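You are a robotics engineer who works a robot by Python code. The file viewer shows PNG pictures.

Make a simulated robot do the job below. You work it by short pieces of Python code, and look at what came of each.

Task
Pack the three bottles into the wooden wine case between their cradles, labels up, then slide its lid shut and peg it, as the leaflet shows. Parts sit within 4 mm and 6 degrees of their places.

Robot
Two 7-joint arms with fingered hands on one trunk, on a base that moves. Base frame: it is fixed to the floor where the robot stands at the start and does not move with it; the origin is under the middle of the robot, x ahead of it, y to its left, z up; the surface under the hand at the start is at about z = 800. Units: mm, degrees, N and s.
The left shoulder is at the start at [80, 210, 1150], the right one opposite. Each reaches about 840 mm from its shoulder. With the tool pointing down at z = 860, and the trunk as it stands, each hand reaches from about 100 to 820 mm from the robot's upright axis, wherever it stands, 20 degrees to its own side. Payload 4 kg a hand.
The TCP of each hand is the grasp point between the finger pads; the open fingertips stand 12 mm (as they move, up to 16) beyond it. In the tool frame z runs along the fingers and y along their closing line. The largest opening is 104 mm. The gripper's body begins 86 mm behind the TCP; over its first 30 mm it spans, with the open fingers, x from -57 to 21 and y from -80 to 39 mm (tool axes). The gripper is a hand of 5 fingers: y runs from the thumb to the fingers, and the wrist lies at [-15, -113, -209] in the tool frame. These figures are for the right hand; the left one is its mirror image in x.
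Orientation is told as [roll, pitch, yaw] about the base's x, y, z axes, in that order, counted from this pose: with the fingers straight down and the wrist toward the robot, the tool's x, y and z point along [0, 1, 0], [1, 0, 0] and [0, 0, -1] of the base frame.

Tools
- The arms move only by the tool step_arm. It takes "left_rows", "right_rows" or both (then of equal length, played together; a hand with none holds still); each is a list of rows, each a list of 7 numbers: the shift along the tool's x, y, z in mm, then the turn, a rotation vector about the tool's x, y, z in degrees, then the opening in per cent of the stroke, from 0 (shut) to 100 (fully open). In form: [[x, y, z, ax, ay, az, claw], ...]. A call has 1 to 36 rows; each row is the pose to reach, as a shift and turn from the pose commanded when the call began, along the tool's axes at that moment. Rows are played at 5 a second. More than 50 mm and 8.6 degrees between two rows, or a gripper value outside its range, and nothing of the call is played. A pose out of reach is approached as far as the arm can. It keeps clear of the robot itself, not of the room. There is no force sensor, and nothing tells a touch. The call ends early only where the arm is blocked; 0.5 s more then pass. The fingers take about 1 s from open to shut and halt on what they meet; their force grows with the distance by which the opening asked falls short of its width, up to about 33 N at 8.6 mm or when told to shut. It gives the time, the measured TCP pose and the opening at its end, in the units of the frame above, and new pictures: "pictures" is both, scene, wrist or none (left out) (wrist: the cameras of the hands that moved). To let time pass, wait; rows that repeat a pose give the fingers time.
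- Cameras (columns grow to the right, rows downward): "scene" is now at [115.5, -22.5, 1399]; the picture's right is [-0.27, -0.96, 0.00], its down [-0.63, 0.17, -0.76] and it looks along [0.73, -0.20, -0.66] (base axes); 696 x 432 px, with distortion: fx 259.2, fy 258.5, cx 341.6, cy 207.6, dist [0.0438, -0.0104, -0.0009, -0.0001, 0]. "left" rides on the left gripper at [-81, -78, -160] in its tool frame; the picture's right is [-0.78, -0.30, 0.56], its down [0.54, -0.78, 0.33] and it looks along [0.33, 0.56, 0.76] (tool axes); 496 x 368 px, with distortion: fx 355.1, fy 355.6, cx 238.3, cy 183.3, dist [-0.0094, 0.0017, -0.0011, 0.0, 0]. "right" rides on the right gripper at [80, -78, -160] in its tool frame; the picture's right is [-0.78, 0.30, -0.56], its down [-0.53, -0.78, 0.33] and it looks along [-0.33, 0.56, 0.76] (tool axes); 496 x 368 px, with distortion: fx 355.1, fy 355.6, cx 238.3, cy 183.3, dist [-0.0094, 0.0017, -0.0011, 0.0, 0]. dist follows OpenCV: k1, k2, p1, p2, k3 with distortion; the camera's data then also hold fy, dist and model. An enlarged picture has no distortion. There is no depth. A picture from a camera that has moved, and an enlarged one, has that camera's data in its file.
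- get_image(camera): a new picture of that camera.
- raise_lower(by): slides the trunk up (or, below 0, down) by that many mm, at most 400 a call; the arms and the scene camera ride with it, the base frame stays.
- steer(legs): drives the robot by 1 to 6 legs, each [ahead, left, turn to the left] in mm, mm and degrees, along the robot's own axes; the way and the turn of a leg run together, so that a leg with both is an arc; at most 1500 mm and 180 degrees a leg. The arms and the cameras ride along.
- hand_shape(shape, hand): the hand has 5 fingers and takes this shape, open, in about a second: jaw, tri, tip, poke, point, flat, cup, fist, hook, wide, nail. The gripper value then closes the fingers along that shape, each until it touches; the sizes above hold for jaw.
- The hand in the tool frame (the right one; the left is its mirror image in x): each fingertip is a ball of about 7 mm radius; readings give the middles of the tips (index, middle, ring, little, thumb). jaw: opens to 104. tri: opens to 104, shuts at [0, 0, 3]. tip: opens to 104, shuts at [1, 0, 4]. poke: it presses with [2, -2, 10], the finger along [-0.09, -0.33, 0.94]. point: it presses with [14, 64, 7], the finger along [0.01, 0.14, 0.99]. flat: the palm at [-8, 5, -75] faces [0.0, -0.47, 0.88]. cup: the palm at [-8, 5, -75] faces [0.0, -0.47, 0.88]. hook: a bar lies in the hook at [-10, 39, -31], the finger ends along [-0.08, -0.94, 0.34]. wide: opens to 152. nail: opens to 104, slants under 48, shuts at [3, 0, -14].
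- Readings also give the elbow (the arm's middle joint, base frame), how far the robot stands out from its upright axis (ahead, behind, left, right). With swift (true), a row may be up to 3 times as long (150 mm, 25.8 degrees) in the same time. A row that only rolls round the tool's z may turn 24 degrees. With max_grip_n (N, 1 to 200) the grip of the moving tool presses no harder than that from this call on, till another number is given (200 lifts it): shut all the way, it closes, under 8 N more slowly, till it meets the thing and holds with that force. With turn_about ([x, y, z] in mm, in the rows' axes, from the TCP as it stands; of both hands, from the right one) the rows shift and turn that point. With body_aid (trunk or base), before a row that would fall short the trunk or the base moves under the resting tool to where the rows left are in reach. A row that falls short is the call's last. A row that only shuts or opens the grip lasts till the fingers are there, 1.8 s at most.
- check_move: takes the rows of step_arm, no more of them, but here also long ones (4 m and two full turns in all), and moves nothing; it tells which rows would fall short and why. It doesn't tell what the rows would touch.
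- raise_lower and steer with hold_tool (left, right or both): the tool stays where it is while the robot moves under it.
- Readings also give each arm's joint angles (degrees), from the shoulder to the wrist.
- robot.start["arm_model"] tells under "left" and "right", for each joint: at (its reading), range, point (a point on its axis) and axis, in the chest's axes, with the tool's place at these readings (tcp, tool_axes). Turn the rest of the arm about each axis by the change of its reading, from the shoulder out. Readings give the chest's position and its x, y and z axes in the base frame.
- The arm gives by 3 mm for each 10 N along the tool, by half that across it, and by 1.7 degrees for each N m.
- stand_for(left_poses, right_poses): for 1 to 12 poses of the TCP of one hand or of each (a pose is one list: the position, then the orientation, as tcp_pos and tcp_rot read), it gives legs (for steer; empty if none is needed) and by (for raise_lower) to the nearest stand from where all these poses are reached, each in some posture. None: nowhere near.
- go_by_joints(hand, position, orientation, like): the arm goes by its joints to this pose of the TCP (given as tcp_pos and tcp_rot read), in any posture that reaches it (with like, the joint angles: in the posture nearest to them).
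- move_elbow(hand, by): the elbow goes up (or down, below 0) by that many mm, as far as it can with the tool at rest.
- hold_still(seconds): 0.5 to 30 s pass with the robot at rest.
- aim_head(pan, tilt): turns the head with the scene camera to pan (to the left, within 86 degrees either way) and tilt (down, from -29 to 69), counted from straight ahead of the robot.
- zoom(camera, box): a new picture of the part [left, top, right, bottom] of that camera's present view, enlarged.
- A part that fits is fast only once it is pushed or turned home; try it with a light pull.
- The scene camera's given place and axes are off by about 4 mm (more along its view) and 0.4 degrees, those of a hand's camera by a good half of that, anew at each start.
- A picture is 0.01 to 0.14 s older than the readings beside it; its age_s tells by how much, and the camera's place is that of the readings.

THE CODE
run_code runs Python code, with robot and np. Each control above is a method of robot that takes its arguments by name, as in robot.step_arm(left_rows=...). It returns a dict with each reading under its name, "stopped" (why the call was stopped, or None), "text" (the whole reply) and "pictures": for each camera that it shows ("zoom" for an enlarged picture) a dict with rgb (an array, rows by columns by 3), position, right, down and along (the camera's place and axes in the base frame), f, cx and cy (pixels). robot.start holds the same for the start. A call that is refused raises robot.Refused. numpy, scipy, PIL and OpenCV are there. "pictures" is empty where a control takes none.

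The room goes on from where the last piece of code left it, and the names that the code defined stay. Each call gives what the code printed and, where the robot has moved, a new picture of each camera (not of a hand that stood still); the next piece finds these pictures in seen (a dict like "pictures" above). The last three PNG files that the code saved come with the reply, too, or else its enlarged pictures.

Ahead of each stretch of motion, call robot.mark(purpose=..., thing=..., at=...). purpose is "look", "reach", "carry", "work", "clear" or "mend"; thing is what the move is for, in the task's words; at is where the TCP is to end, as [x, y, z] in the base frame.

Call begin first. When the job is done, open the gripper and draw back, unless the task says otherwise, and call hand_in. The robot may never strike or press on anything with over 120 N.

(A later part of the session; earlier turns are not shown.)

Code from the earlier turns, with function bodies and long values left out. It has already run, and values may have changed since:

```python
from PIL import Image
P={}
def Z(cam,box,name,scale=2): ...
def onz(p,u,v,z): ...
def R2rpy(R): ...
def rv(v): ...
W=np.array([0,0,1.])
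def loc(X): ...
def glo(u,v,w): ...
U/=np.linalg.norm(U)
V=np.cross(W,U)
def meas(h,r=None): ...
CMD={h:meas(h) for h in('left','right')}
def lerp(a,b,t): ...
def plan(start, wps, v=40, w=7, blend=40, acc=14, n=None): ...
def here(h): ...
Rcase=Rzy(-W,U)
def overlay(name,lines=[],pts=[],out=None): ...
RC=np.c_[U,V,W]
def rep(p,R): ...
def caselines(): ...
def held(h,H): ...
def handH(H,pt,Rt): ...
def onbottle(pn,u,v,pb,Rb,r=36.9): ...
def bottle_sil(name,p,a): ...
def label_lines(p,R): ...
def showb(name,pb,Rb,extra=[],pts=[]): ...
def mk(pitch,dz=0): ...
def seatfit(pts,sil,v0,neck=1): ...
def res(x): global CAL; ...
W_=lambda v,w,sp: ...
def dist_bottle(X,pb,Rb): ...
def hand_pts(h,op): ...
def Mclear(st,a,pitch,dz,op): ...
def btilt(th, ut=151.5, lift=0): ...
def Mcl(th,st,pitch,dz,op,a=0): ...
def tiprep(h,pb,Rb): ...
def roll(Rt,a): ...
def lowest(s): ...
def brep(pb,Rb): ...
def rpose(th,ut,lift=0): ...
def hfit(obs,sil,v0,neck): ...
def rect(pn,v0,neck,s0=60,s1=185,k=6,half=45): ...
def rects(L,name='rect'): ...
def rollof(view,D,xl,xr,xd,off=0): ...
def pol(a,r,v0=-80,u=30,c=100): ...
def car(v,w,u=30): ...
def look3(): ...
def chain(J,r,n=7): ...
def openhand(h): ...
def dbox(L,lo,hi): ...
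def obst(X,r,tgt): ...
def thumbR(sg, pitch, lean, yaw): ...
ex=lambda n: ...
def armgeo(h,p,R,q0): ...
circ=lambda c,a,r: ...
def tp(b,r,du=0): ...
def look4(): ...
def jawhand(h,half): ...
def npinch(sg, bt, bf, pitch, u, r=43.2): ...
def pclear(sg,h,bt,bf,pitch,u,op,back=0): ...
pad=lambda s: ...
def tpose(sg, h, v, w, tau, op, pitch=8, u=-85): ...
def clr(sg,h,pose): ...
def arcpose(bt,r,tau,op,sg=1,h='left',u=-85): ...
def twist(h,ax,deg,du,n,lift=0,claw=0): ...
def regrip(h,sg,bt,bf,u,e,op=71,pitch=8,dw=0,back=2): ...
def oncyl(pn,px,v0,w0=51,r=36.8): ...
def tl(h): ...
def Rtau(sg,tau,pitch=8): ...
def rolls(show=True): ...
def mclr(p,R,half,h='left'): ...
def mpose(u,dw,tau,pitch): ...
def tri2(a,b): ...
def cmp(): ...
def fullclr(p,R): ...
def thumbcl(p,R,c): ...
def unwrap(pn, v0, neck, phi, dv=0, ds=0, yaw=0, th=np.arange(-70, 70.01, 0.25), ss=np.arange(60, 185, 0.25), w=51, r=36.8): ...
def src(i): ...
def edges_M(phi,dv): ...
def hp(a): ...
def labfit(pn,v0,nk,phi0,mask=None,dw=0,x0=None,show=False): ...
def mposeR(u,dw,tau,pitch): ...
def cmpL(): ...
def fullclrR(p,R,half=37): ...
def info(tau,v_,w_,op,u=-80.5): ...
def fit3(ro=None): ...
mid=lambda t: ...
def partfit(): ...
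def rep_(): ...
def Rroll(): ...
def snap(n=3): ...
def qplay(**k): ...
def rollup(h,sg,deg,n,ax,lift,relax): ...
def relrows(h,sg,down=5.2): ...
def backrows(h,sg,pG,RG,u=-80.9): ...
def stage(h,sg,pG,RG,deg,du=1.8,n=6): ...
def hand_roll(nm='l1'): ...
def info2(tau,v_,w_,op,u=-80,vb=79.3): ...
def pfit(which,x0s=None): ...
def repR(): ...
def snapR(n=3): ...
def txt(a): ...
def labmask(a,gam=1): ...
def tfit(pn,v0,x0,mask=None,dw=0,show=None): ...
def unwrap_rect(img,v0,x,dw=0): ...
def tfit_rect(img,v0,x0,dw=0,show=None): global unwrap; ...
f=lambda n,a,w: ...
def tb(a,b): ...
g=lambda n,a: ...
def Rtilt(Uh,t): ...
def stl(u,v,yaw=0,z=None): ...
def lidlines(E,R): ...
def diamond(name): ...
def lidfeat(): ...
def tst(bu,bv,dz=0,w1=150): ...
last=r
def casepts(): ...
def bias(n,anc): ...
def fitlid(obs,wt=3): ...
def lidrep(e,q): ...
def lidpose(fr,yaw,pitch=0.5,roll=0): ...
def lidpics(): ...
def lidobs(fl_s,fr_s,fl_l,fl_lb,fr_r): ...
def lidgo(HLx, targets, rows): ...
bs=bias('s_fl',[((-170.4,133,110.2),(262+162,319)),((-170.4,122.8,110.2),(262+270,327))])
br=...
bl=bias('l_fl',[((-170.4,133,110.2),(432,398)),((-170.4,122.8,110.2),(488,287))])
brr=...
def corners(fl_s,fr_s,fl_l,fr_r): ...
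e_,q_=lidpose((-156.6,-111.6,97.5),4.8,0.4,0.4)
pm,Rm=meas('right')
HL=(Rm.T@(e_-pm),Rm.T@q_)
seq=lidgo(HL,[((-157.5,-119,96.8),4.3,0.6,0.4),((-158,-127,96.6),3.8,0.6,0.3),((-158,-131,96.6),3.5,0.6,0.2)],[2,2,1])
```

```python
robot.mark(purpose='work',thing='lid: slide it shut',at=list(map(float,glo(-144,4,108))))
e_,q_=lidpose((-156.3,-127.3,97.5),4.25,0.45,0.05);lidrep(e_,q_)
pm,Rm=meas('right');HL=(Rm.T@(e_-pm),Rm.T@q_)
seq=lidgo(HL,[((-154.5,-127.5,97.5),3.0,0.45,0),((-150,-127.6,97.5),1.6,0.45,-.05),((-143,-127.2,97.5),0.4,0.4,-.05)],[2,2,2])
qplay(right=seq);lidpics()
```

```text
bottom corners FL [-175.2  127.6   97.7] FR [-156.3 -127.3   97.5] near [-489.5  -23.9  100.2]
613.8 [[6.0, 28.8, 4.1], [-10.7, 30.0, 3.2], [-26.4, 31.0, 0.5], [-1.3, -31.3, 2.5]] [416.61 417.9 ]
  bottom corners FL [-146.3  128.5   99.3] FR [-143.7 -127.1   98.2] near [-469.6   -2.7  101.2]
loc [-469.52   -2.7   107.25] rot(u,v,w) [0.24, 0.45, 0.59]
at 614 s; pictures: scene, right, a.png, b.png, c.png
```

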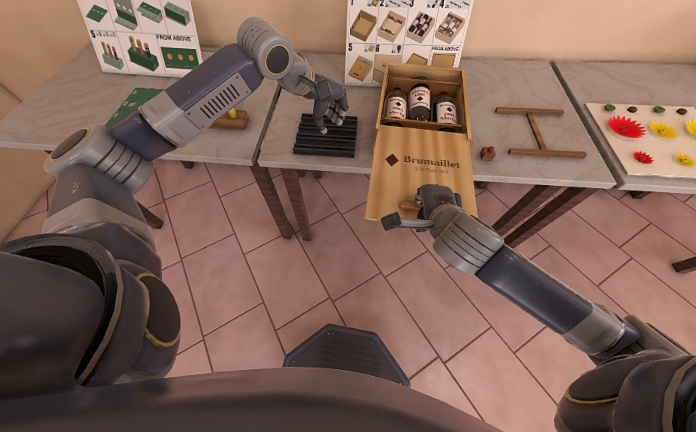

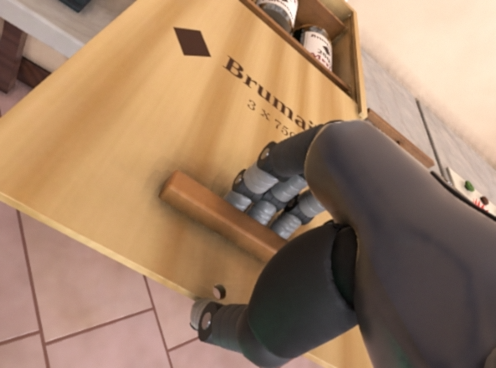

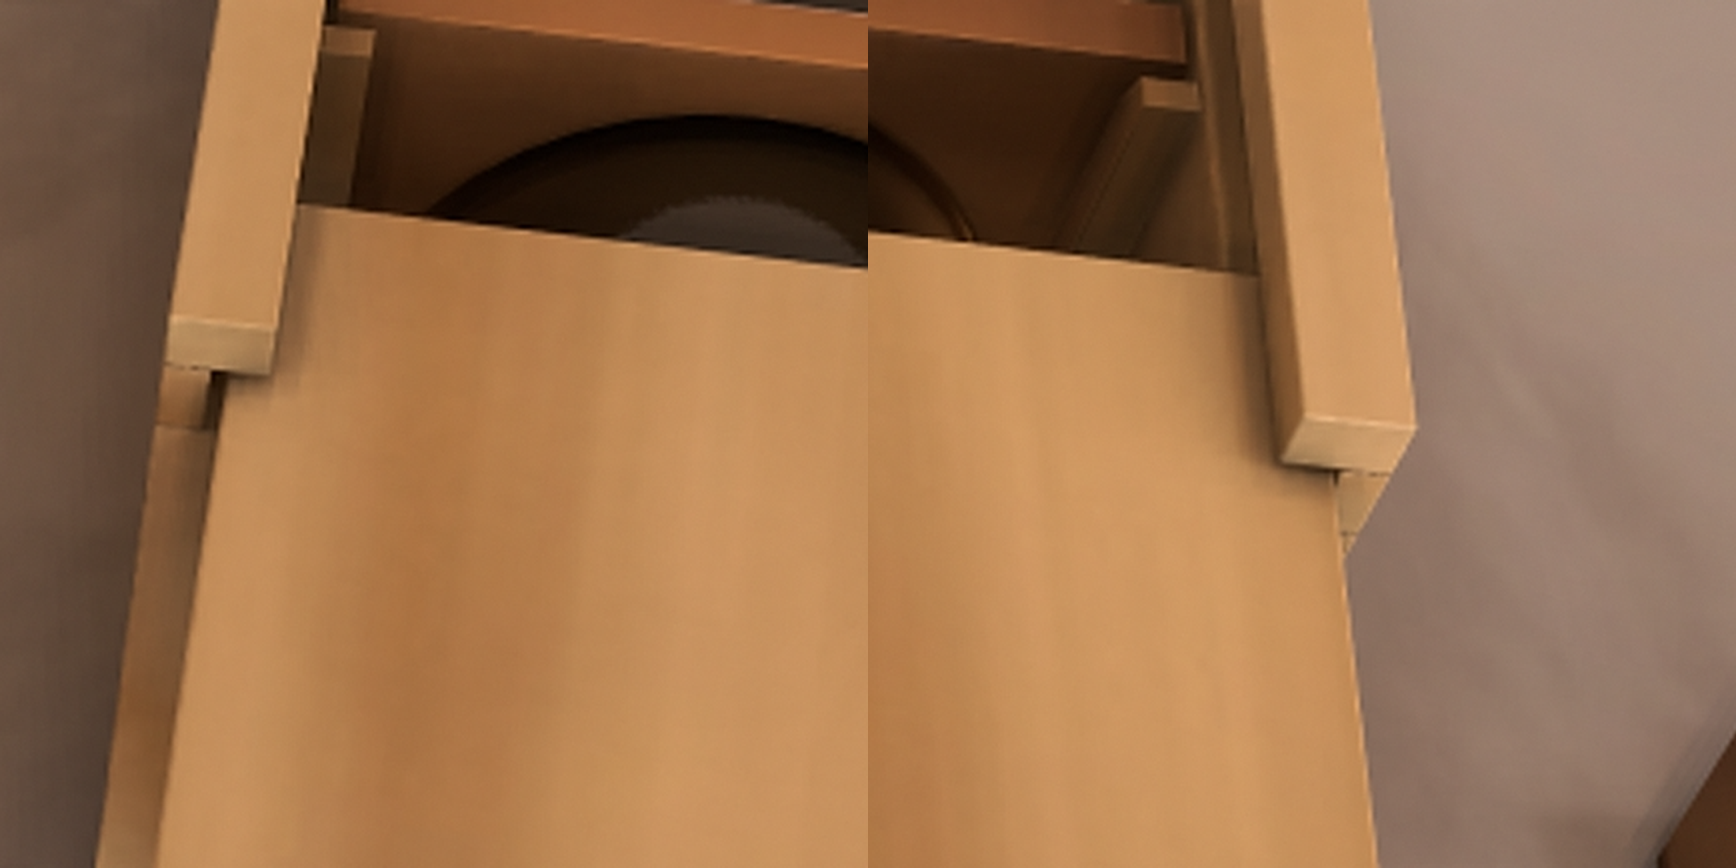

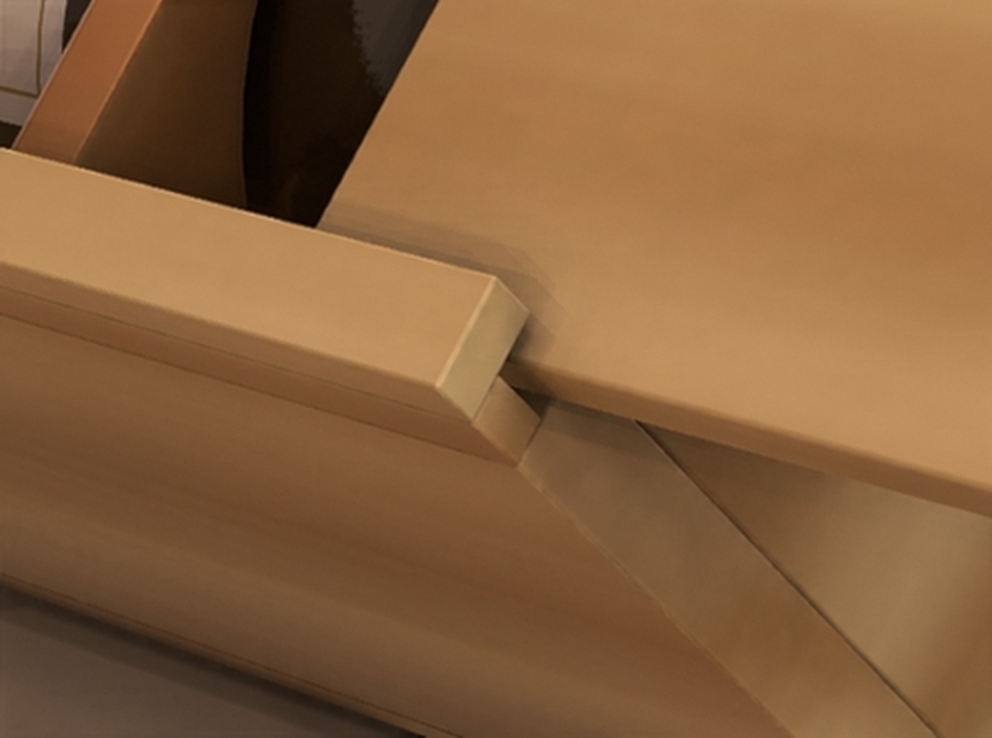

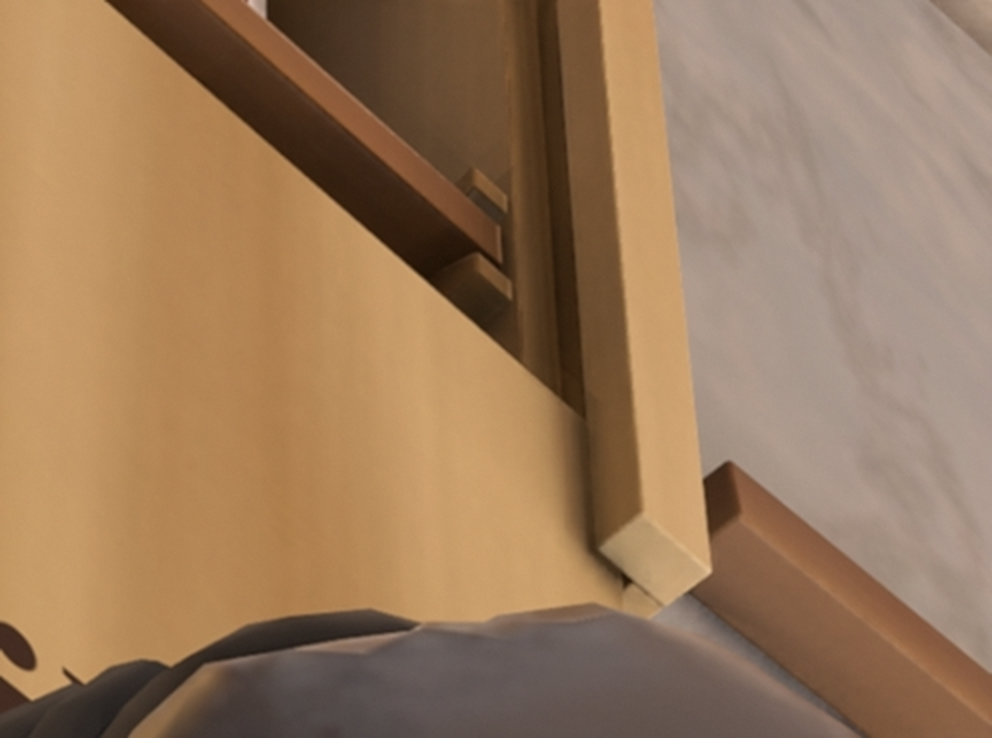

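```python
def slide(un,wn=97.8,vn=0,v=16,acc=6,claw=0,first=None):
    pm,Rm=meas('right');pc_,Rc=CMD['right']
    Q=rv(.15*W)@rv(.2*V)@RC;p,R=handH(HL,glo(un,vn,wn+6),Q);tp,tR=pc_+(p-pm),R@Rm.T@Rc
    wps=[]
    if first: 
        d=(tp-pc_)@RC;wps.append((pc_+RC@[first,d[1]*.8,d[2]*.8],lerp((pc_,Rc,0),(pc_,tR,0),.8)[1],claw))
    wps.append((tp,tR,claw))
    return plan(here('right'),wps,v=v,acc=acc,blend=15)
def lidview():
    Z('scene',[355,55,495,205],'s_c');overlay('s_c',caselines()[:2]+lidlines(*held('right',HL))[:1])
    Z('right',[150,0,250,75],'r_d');Z('left',[250,85,300,145],'l_fl')
    print(last['time'],np.array(last['right_fingertips'])[[0,1,2,4]].tolist(),diamond('r_d')[0]);lidrep(*held('right',HL));rep(*held('right',HL));print('err',((meas('right')[0]-CMD['right'][0])@RC).round(1))
    Image.open('s_c.png').save('a.png');Image.open('l_fl.png').save('b.png')
seq=slide(-380,98.3,first=35,v=14);print(len(seq))
qplay(right=seq);lidview()
```

```text
8
615.9 [[6.0, 28.8, 4.1], [-10.7, 30.0, 3.2], [-26.4, 31.0, 0.5], [-0.4, -32.1, 3.3]] [432.68 411.43]
  bottom corners FL [-56.5 129.4  97.8] FR [ -55.9 -126.2   98. ] near [-380.8    0.9   98.2]
loc [-380.82    0.88  104.17] rot(u,v,w) [-0.05, 0.05, 0.13]
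err [-1.4  0.4 -0.4]
at 616 s; pictures: scene, right, l_fl.png, a.png, b.png
```

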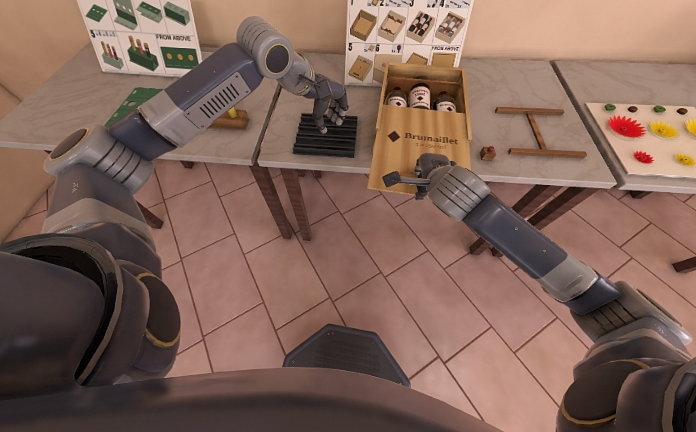

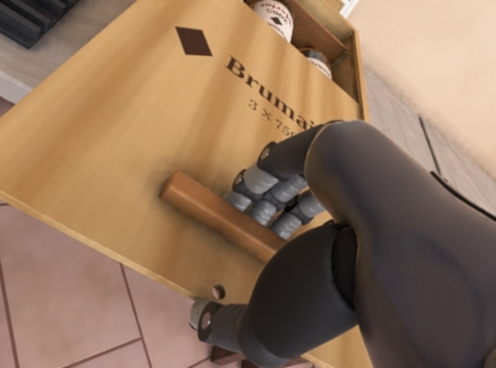

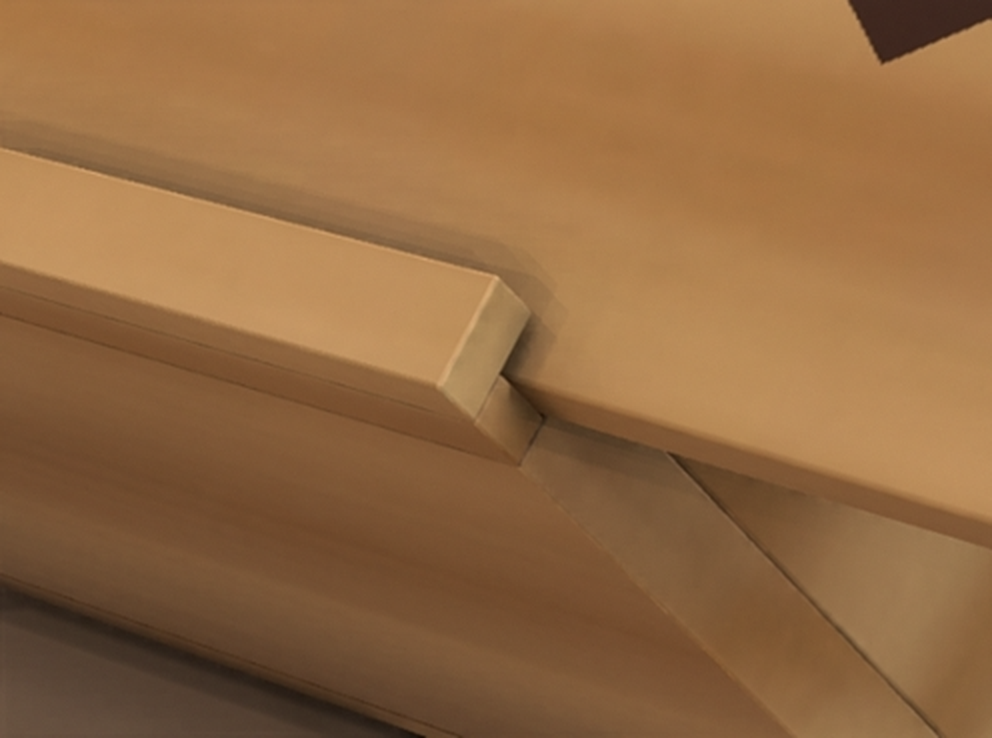

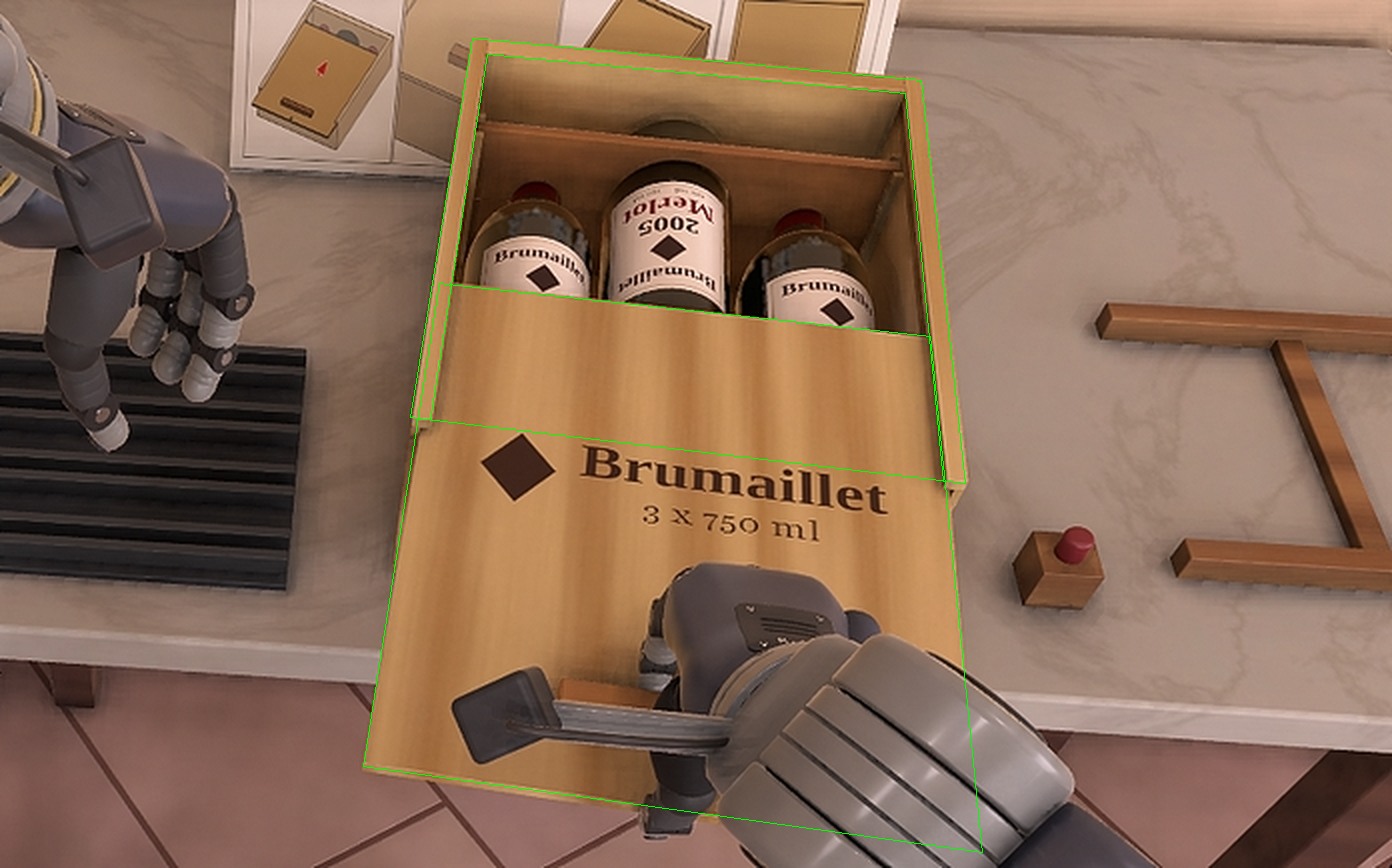

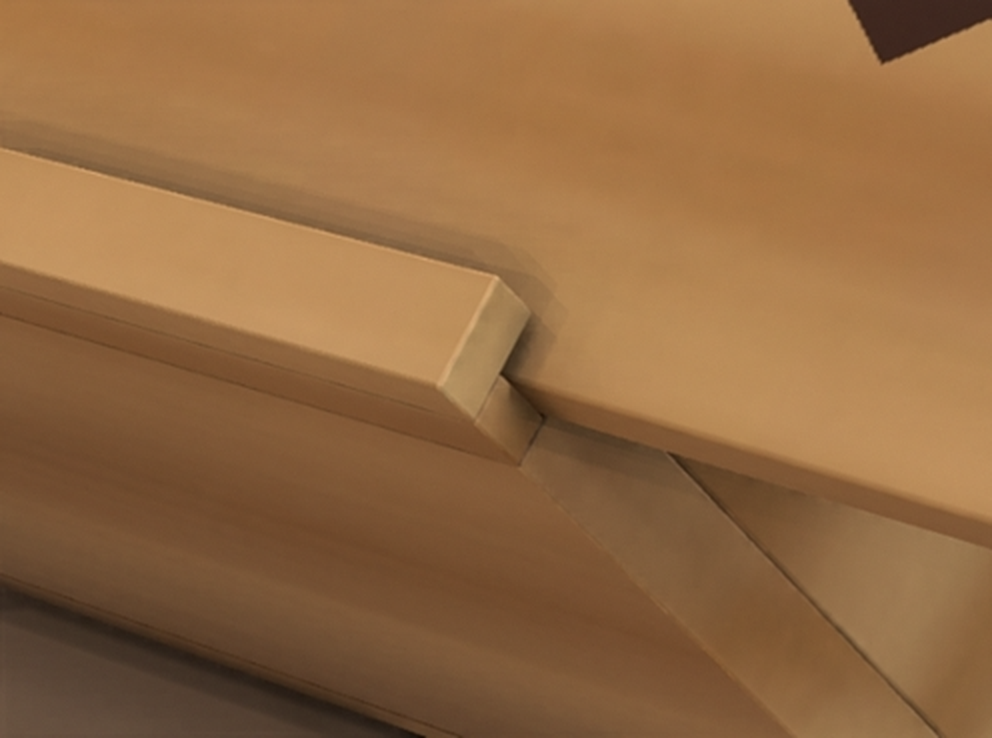

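```python
seq=slide(-245,98.0,vn=-.6,first=30,v=22,acc=8);print(len(seq))
qplay(right=seq);lidview()
```

```text
9
618.2 [[6.0, 28.8, 4.1], [-11.5, 29.6, 2.7], [-26.4, 31.0, 0.5], [-0.4, -32.1, 3.3]] [421.83 403.91]
  bottom corners FL [ 81.9 128.8  97.8] FR [  83.  -126.8   98. ] near [-242.2   -0.3   98.2]
loc [-242.15   -0.33  104.17] rot(u,v,w) [-0.05, 0.05, 0.23]
err [ 1.4  0.7 -0.1]
at 618 s; pictures: scene, right, l_fl.png, a.png, b.png
```

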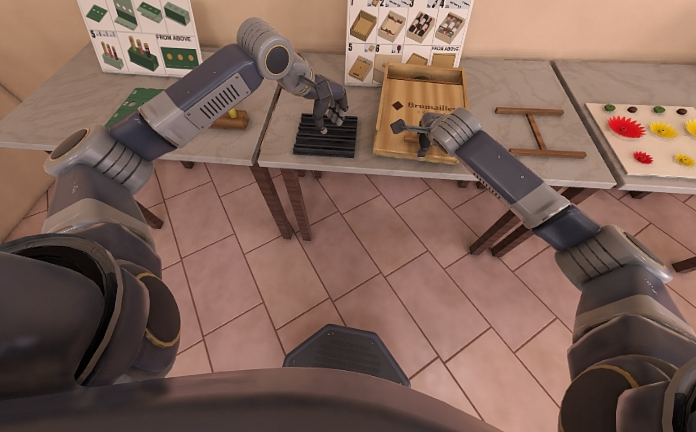

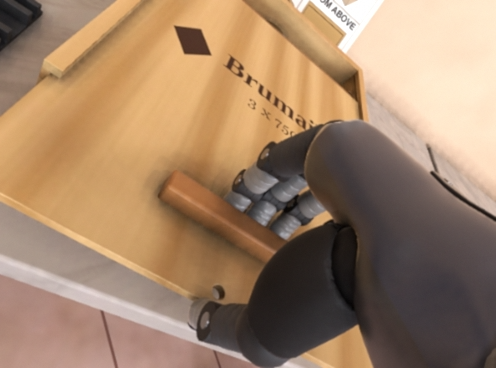

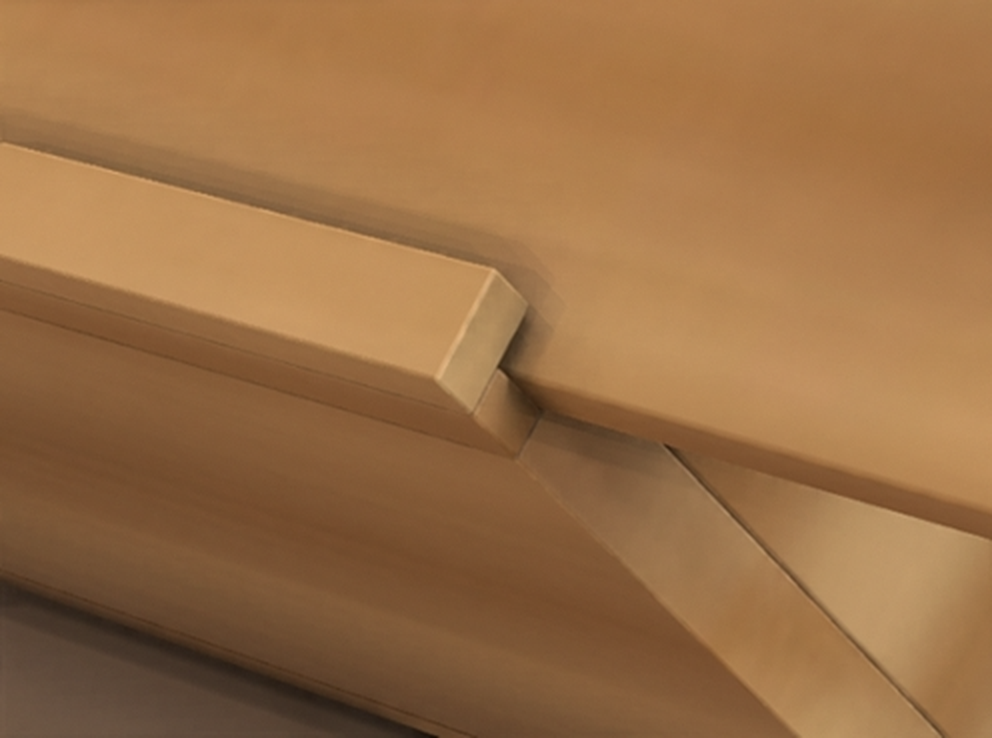

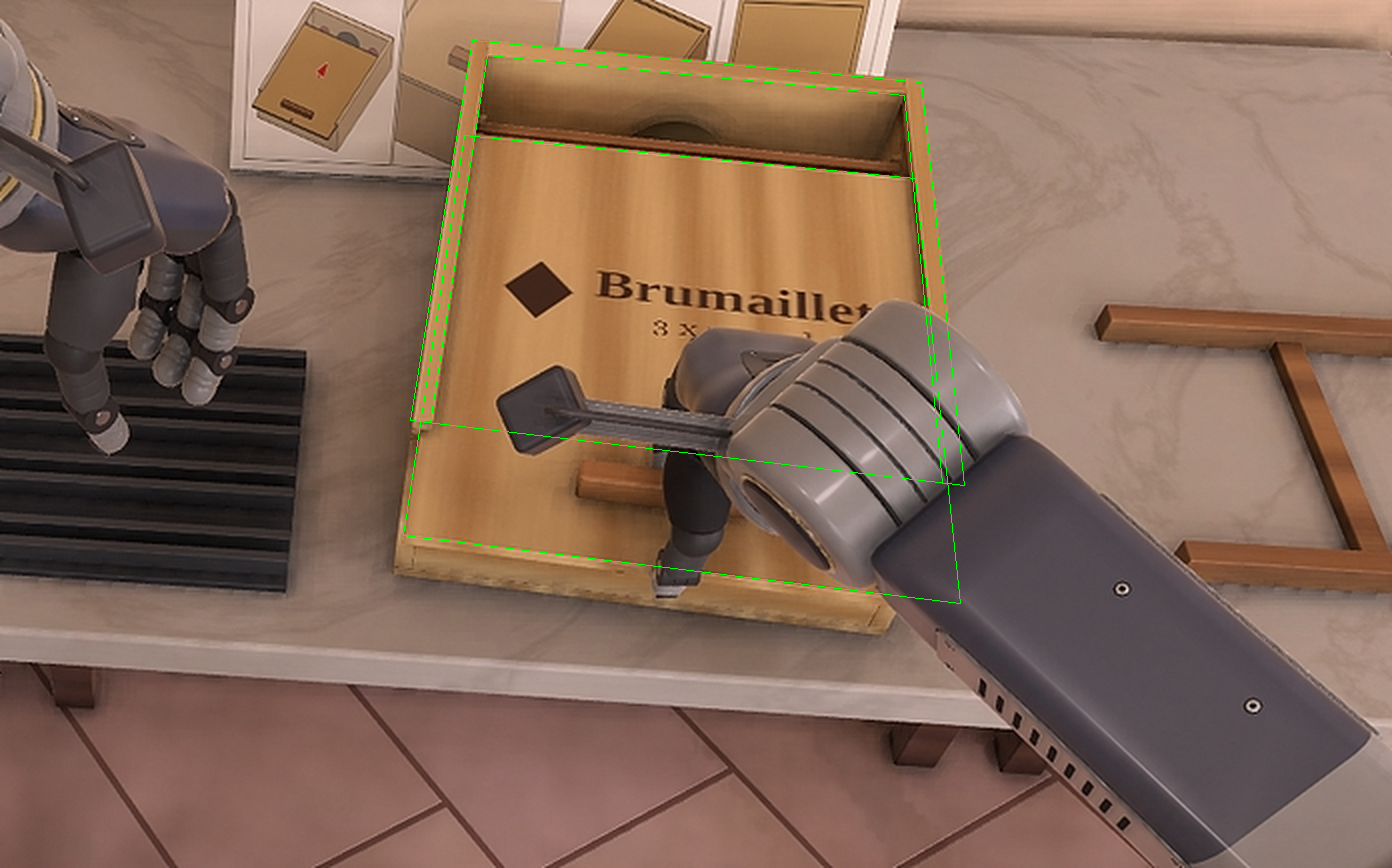

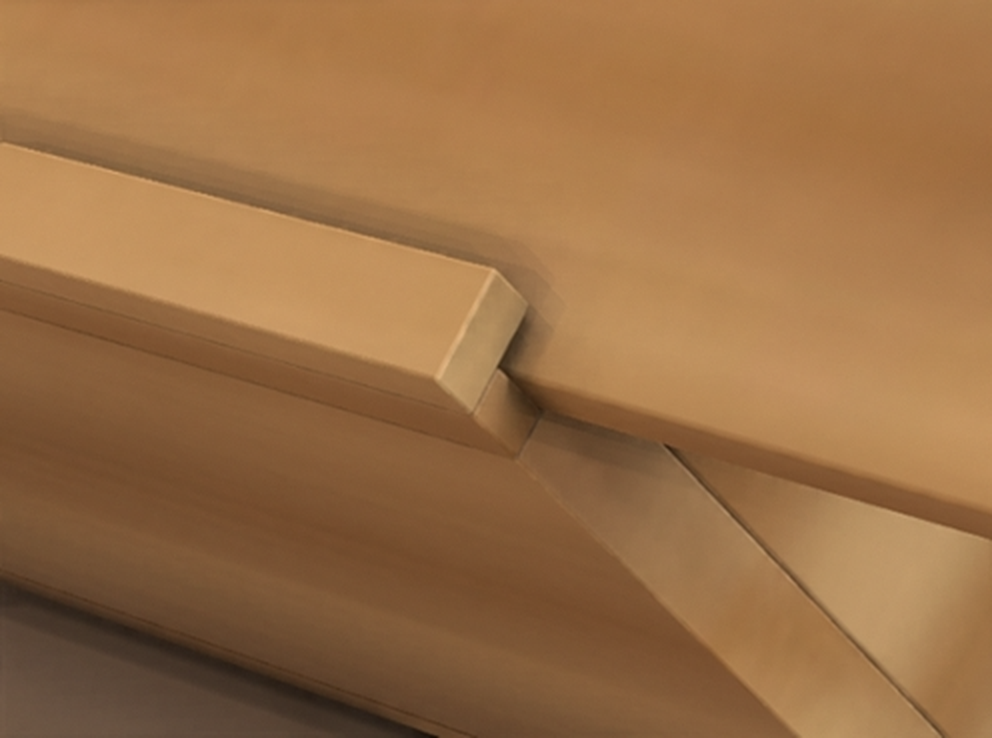

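```python
seq=slide(-173,98.0,vn=-.6,v=18,acc=5);print(len(seq))
qplay(right=seq);print(last['time']);lidrep(*held('right',HL));print('err',((meas('right')[0]-CMD['right'][0])@RC).round(1),np.array(last['right_fingertips']))
Z('left',[250,85,300,145],'l_fl');Z('right',[170,255,270,345],'r_h');Z('scene',[370,55,480,160],'s_c')
```

```text
7
620.0
  bottom corners FL [150.3 128.5  97.2] FR [ 150.1 -127.1   96.6] near [-174.4    0.9   97.2]
err [ 0.   2.  -0.9] [[  6.   28.8   4.1]
 [-11.5  29.6   2.7]
 [-26.4  31.    0.5]
 [-42.3  25.7 -11.3]
 [ -0.4 -32.1   3.3]]
at 620 s; pictures: scene, right, l_fl.png, r_h.png, s_c.png
```

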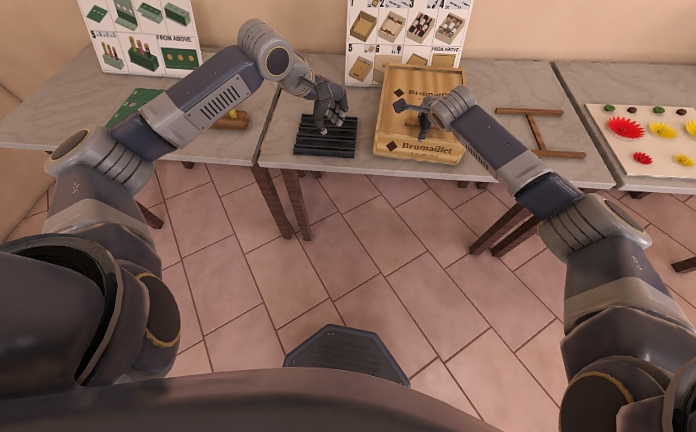

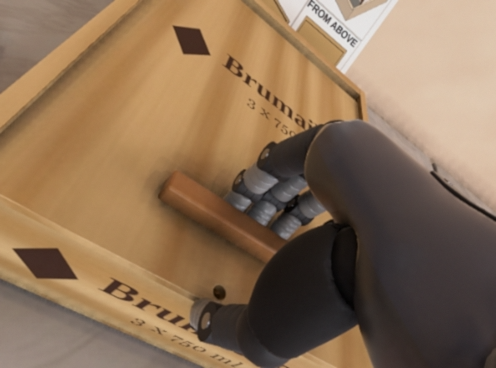

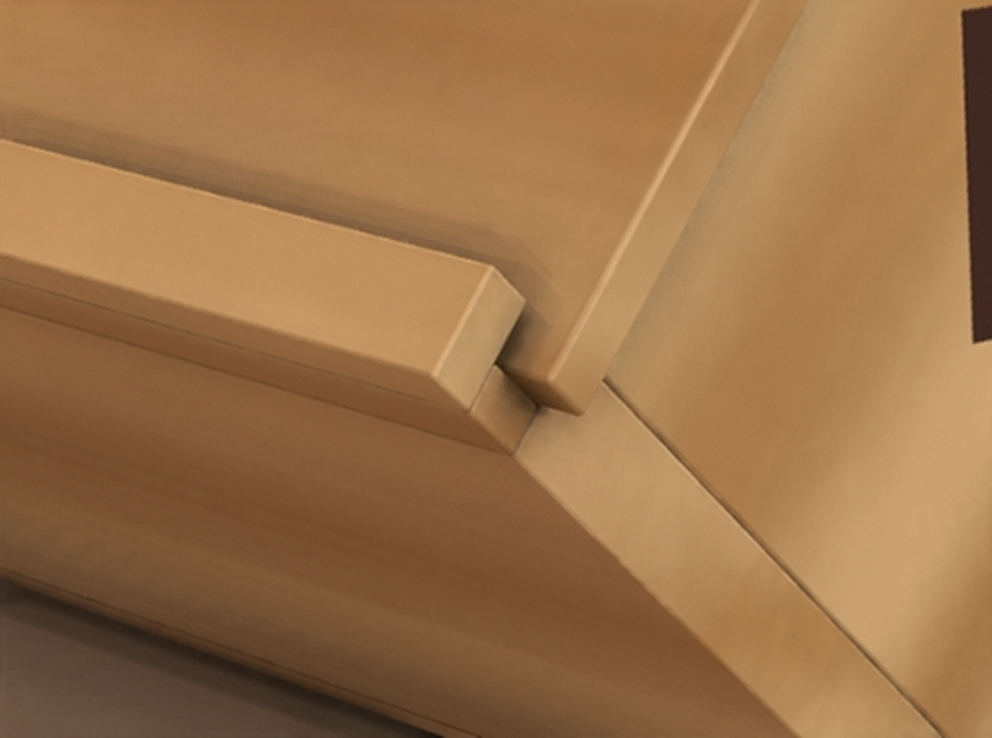

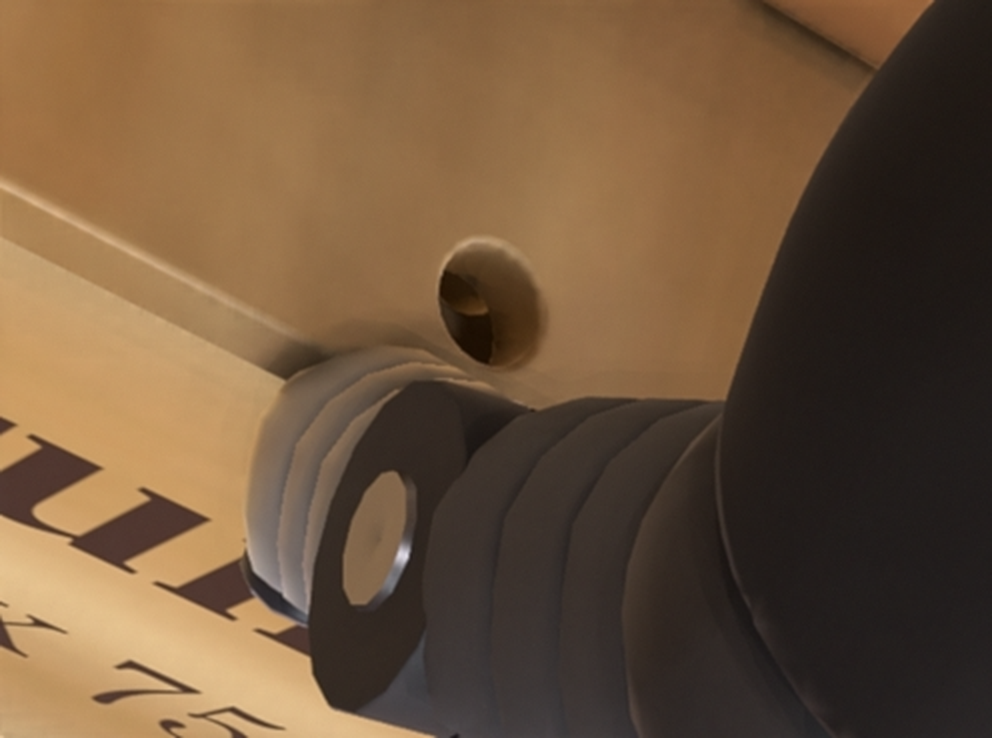

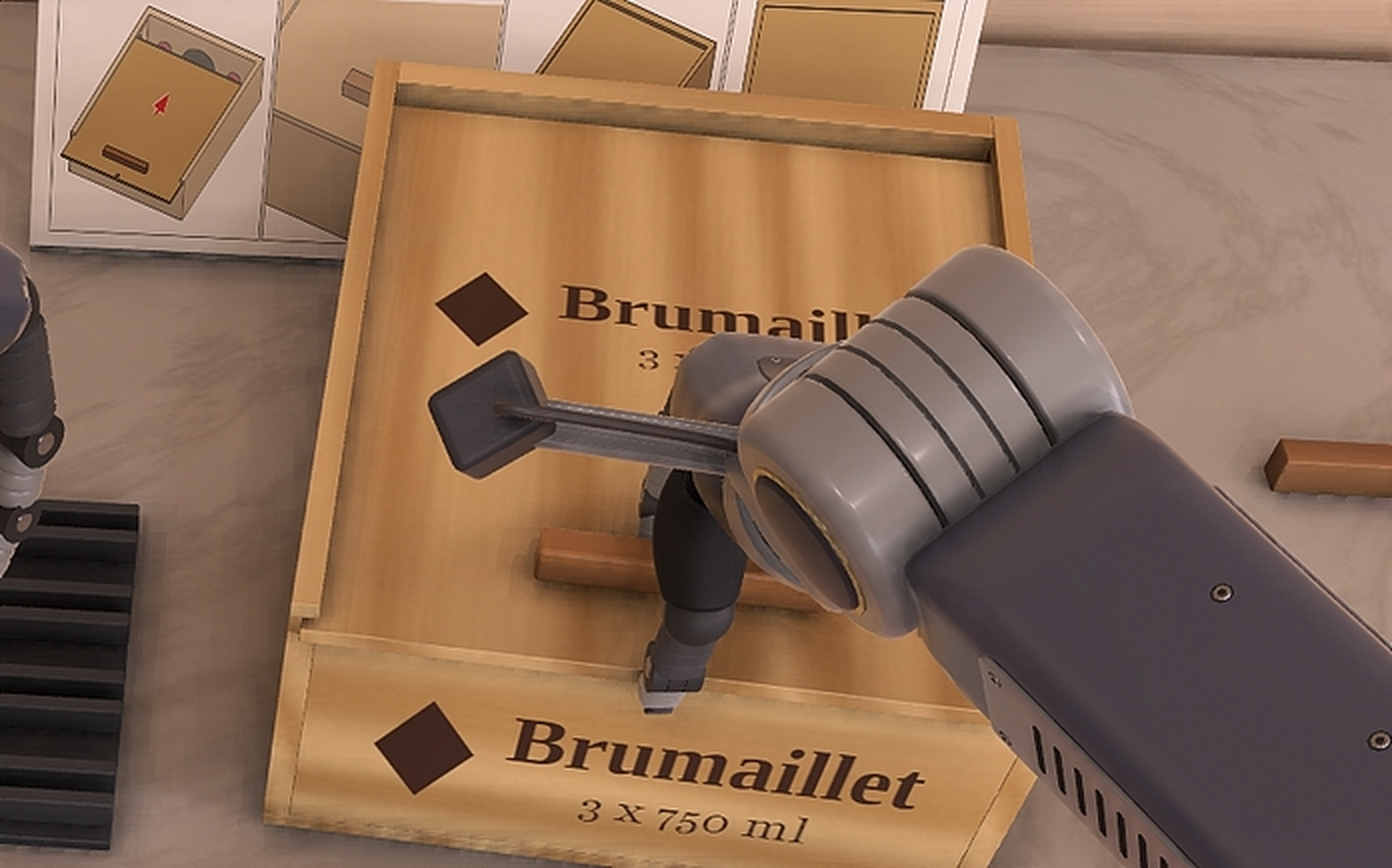

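```python
p,R=CMD['right'];d=5.6*U-1.0*V+.7*W
qplay(right=[(p+d*.55,R,0),(p+d,R,0)]);print(last['time']);lidrep(*held('right',HL));print('err',((meas('right')[0]-CMD['right'][0])@RC).round(1),np.array(last['right_fingertips']))
Z('left',[250,85,300,145],'l_fl');Z('right',[190,270,250,315],'r_h');Z('scene',[405,115,445,145],'s_c')
```

```text
620.7
  bottom corners FL [155.3 126.5  98.4] FR [ 155.2 -129.1   97.8] near [-169.3   -1.1   98.4]
err [-0.5  1.  -0.4] [[  6.   28.8   4.1]
 [-11.5  29.6   2.7]
 [-26.4  31.    0.5]
 [-42.3  25.7 -11.3]
 [ -0.4 -32.1   3.3]]
at 621 s; pictures: scene, right, l_fl.png, r_h.png, s_c.png
```

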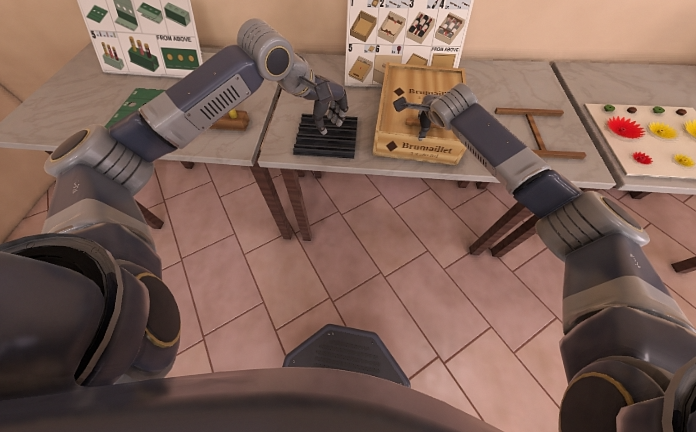

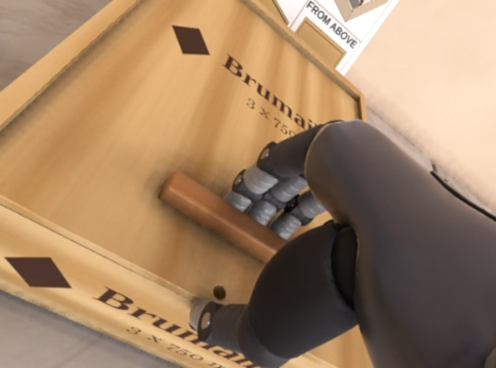

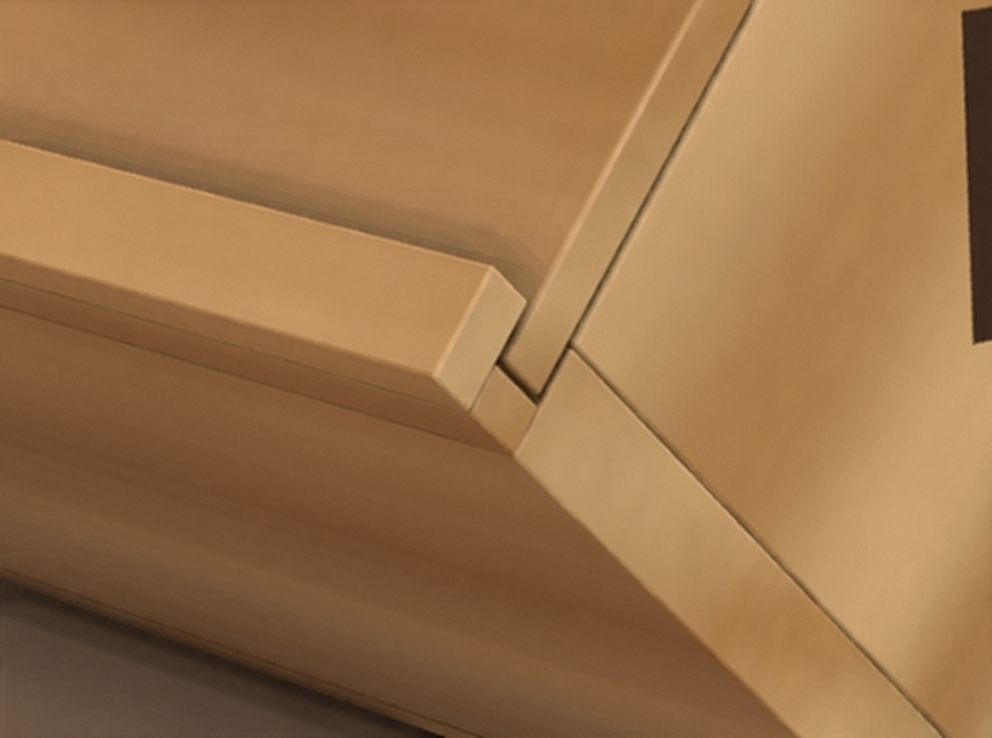

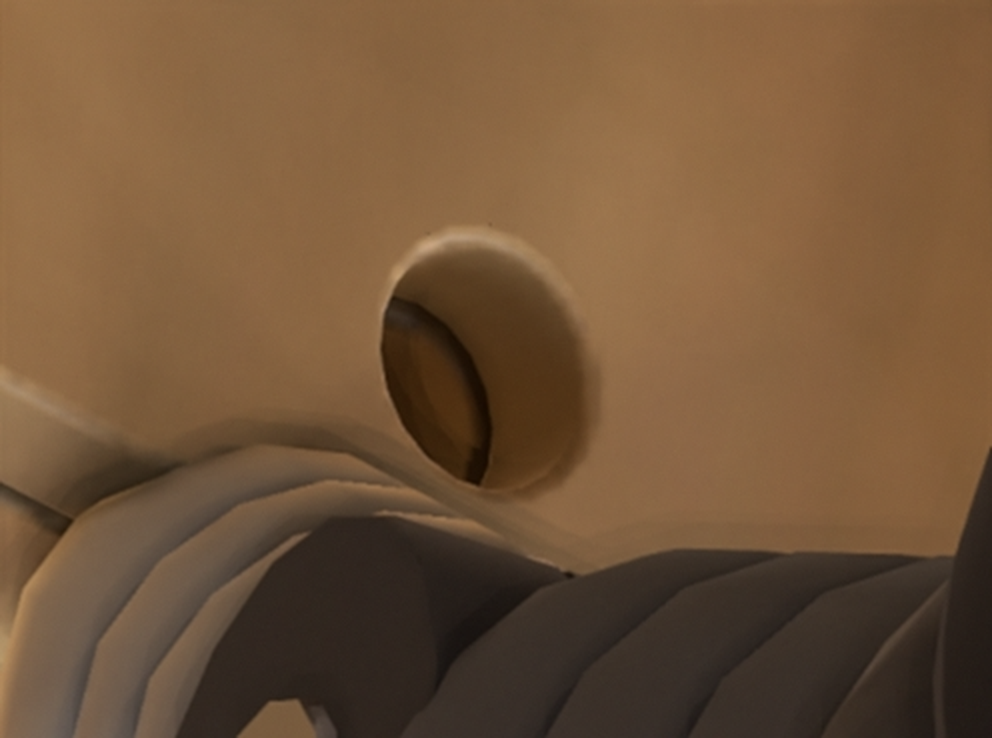

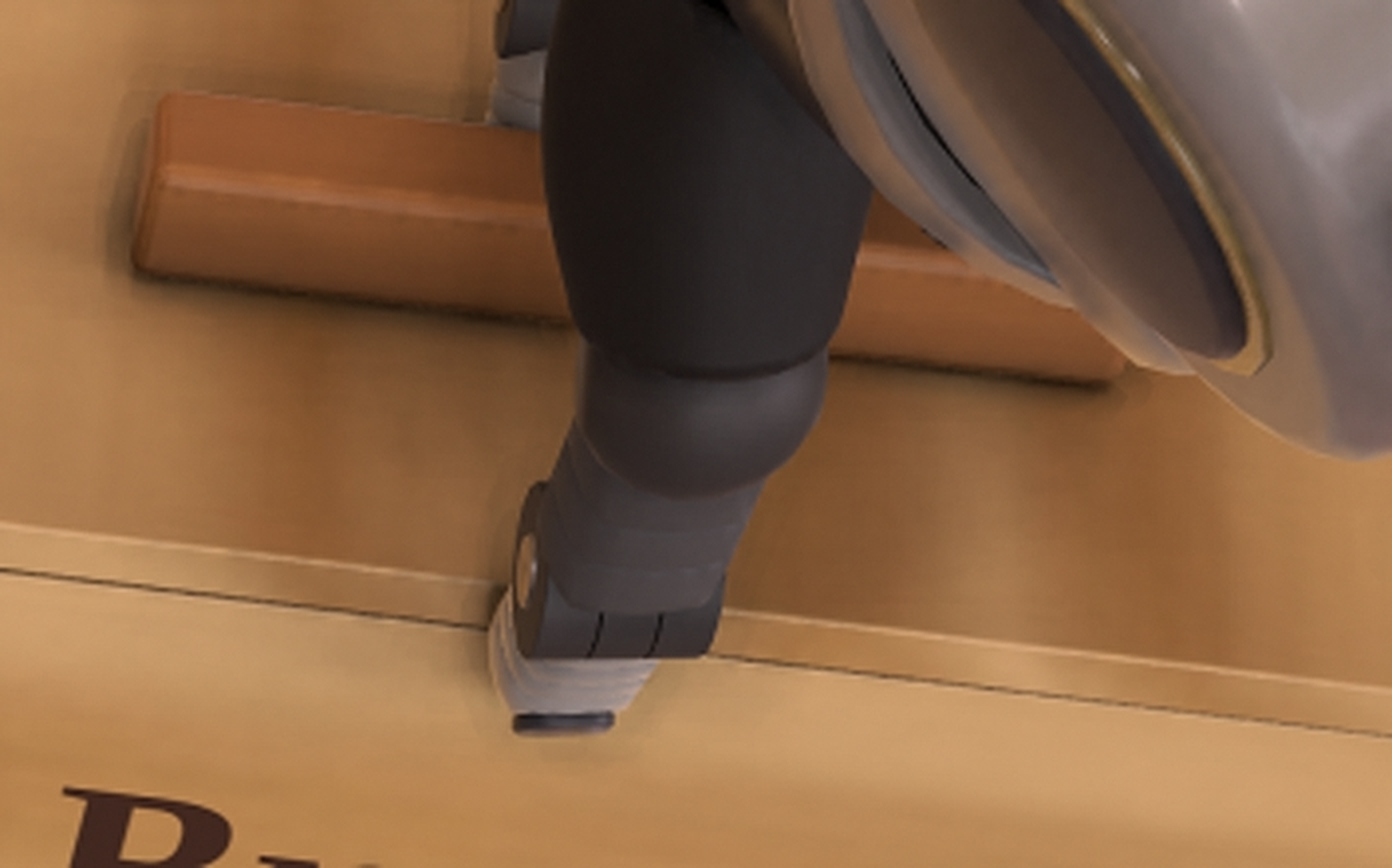

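```python
print('hole by right cam',loc(onz('r_h',490,360,904.0)), 'dia',np.linalg.norm(onz('r_h',383,330,904)-onz('r_h',598,390,904)))
P['r_h0']=P['r_h']
def crop(n,c,h,out,k=6):
    im=Image.fromarray(P[n]['rgb']);s=P[n]['s'];x,y=c[0]/s,c[1]/s
    im.crop((int(x-h),int(y-h),int(x+h),int(y+h))).resize((2*h*k,2*h*k),Image.LANCZOS).save(out);return int(x-h),int(y-h)
print(crop('s_lid',(270,605),40,'a.png',10))
print([k for k in P if 'peg' in k.lower() or 'pg' in k.lower()])
pg=np.array([540,-371,838.])
for yaw in (-20,0,15):
    Rg=rv(yaw*W)@Rcase
    r=robot.stand_for(right_poses=[list(map(float,pg))+list(map(float,R2rpy(Rg))),list(map(float,glo(-162.6,0,116)))+list(map(float,R2rpy(Rg)))]);print(yaw,r['text'][:200])
Z('scene',[355,35,385,60],'s_lp');Z('left',[85,30,125,65],'l_lp')
```

```text
hole by right cam [-158.46   -1.48  103.5 ] dia 8.169441418753257
(95, 262)
[]
-20 legs: [[150.0, 0.0, 0.0]]
by: 0.0
0 legs: [[150.0, 0.0, 0.0]]
by: 0.0
15 legs: [[150.0, 0.0, 0.0]]
by: 0.0
at 621 s; pictures: scene, a.png, s_lp.png, l_lp.png
```

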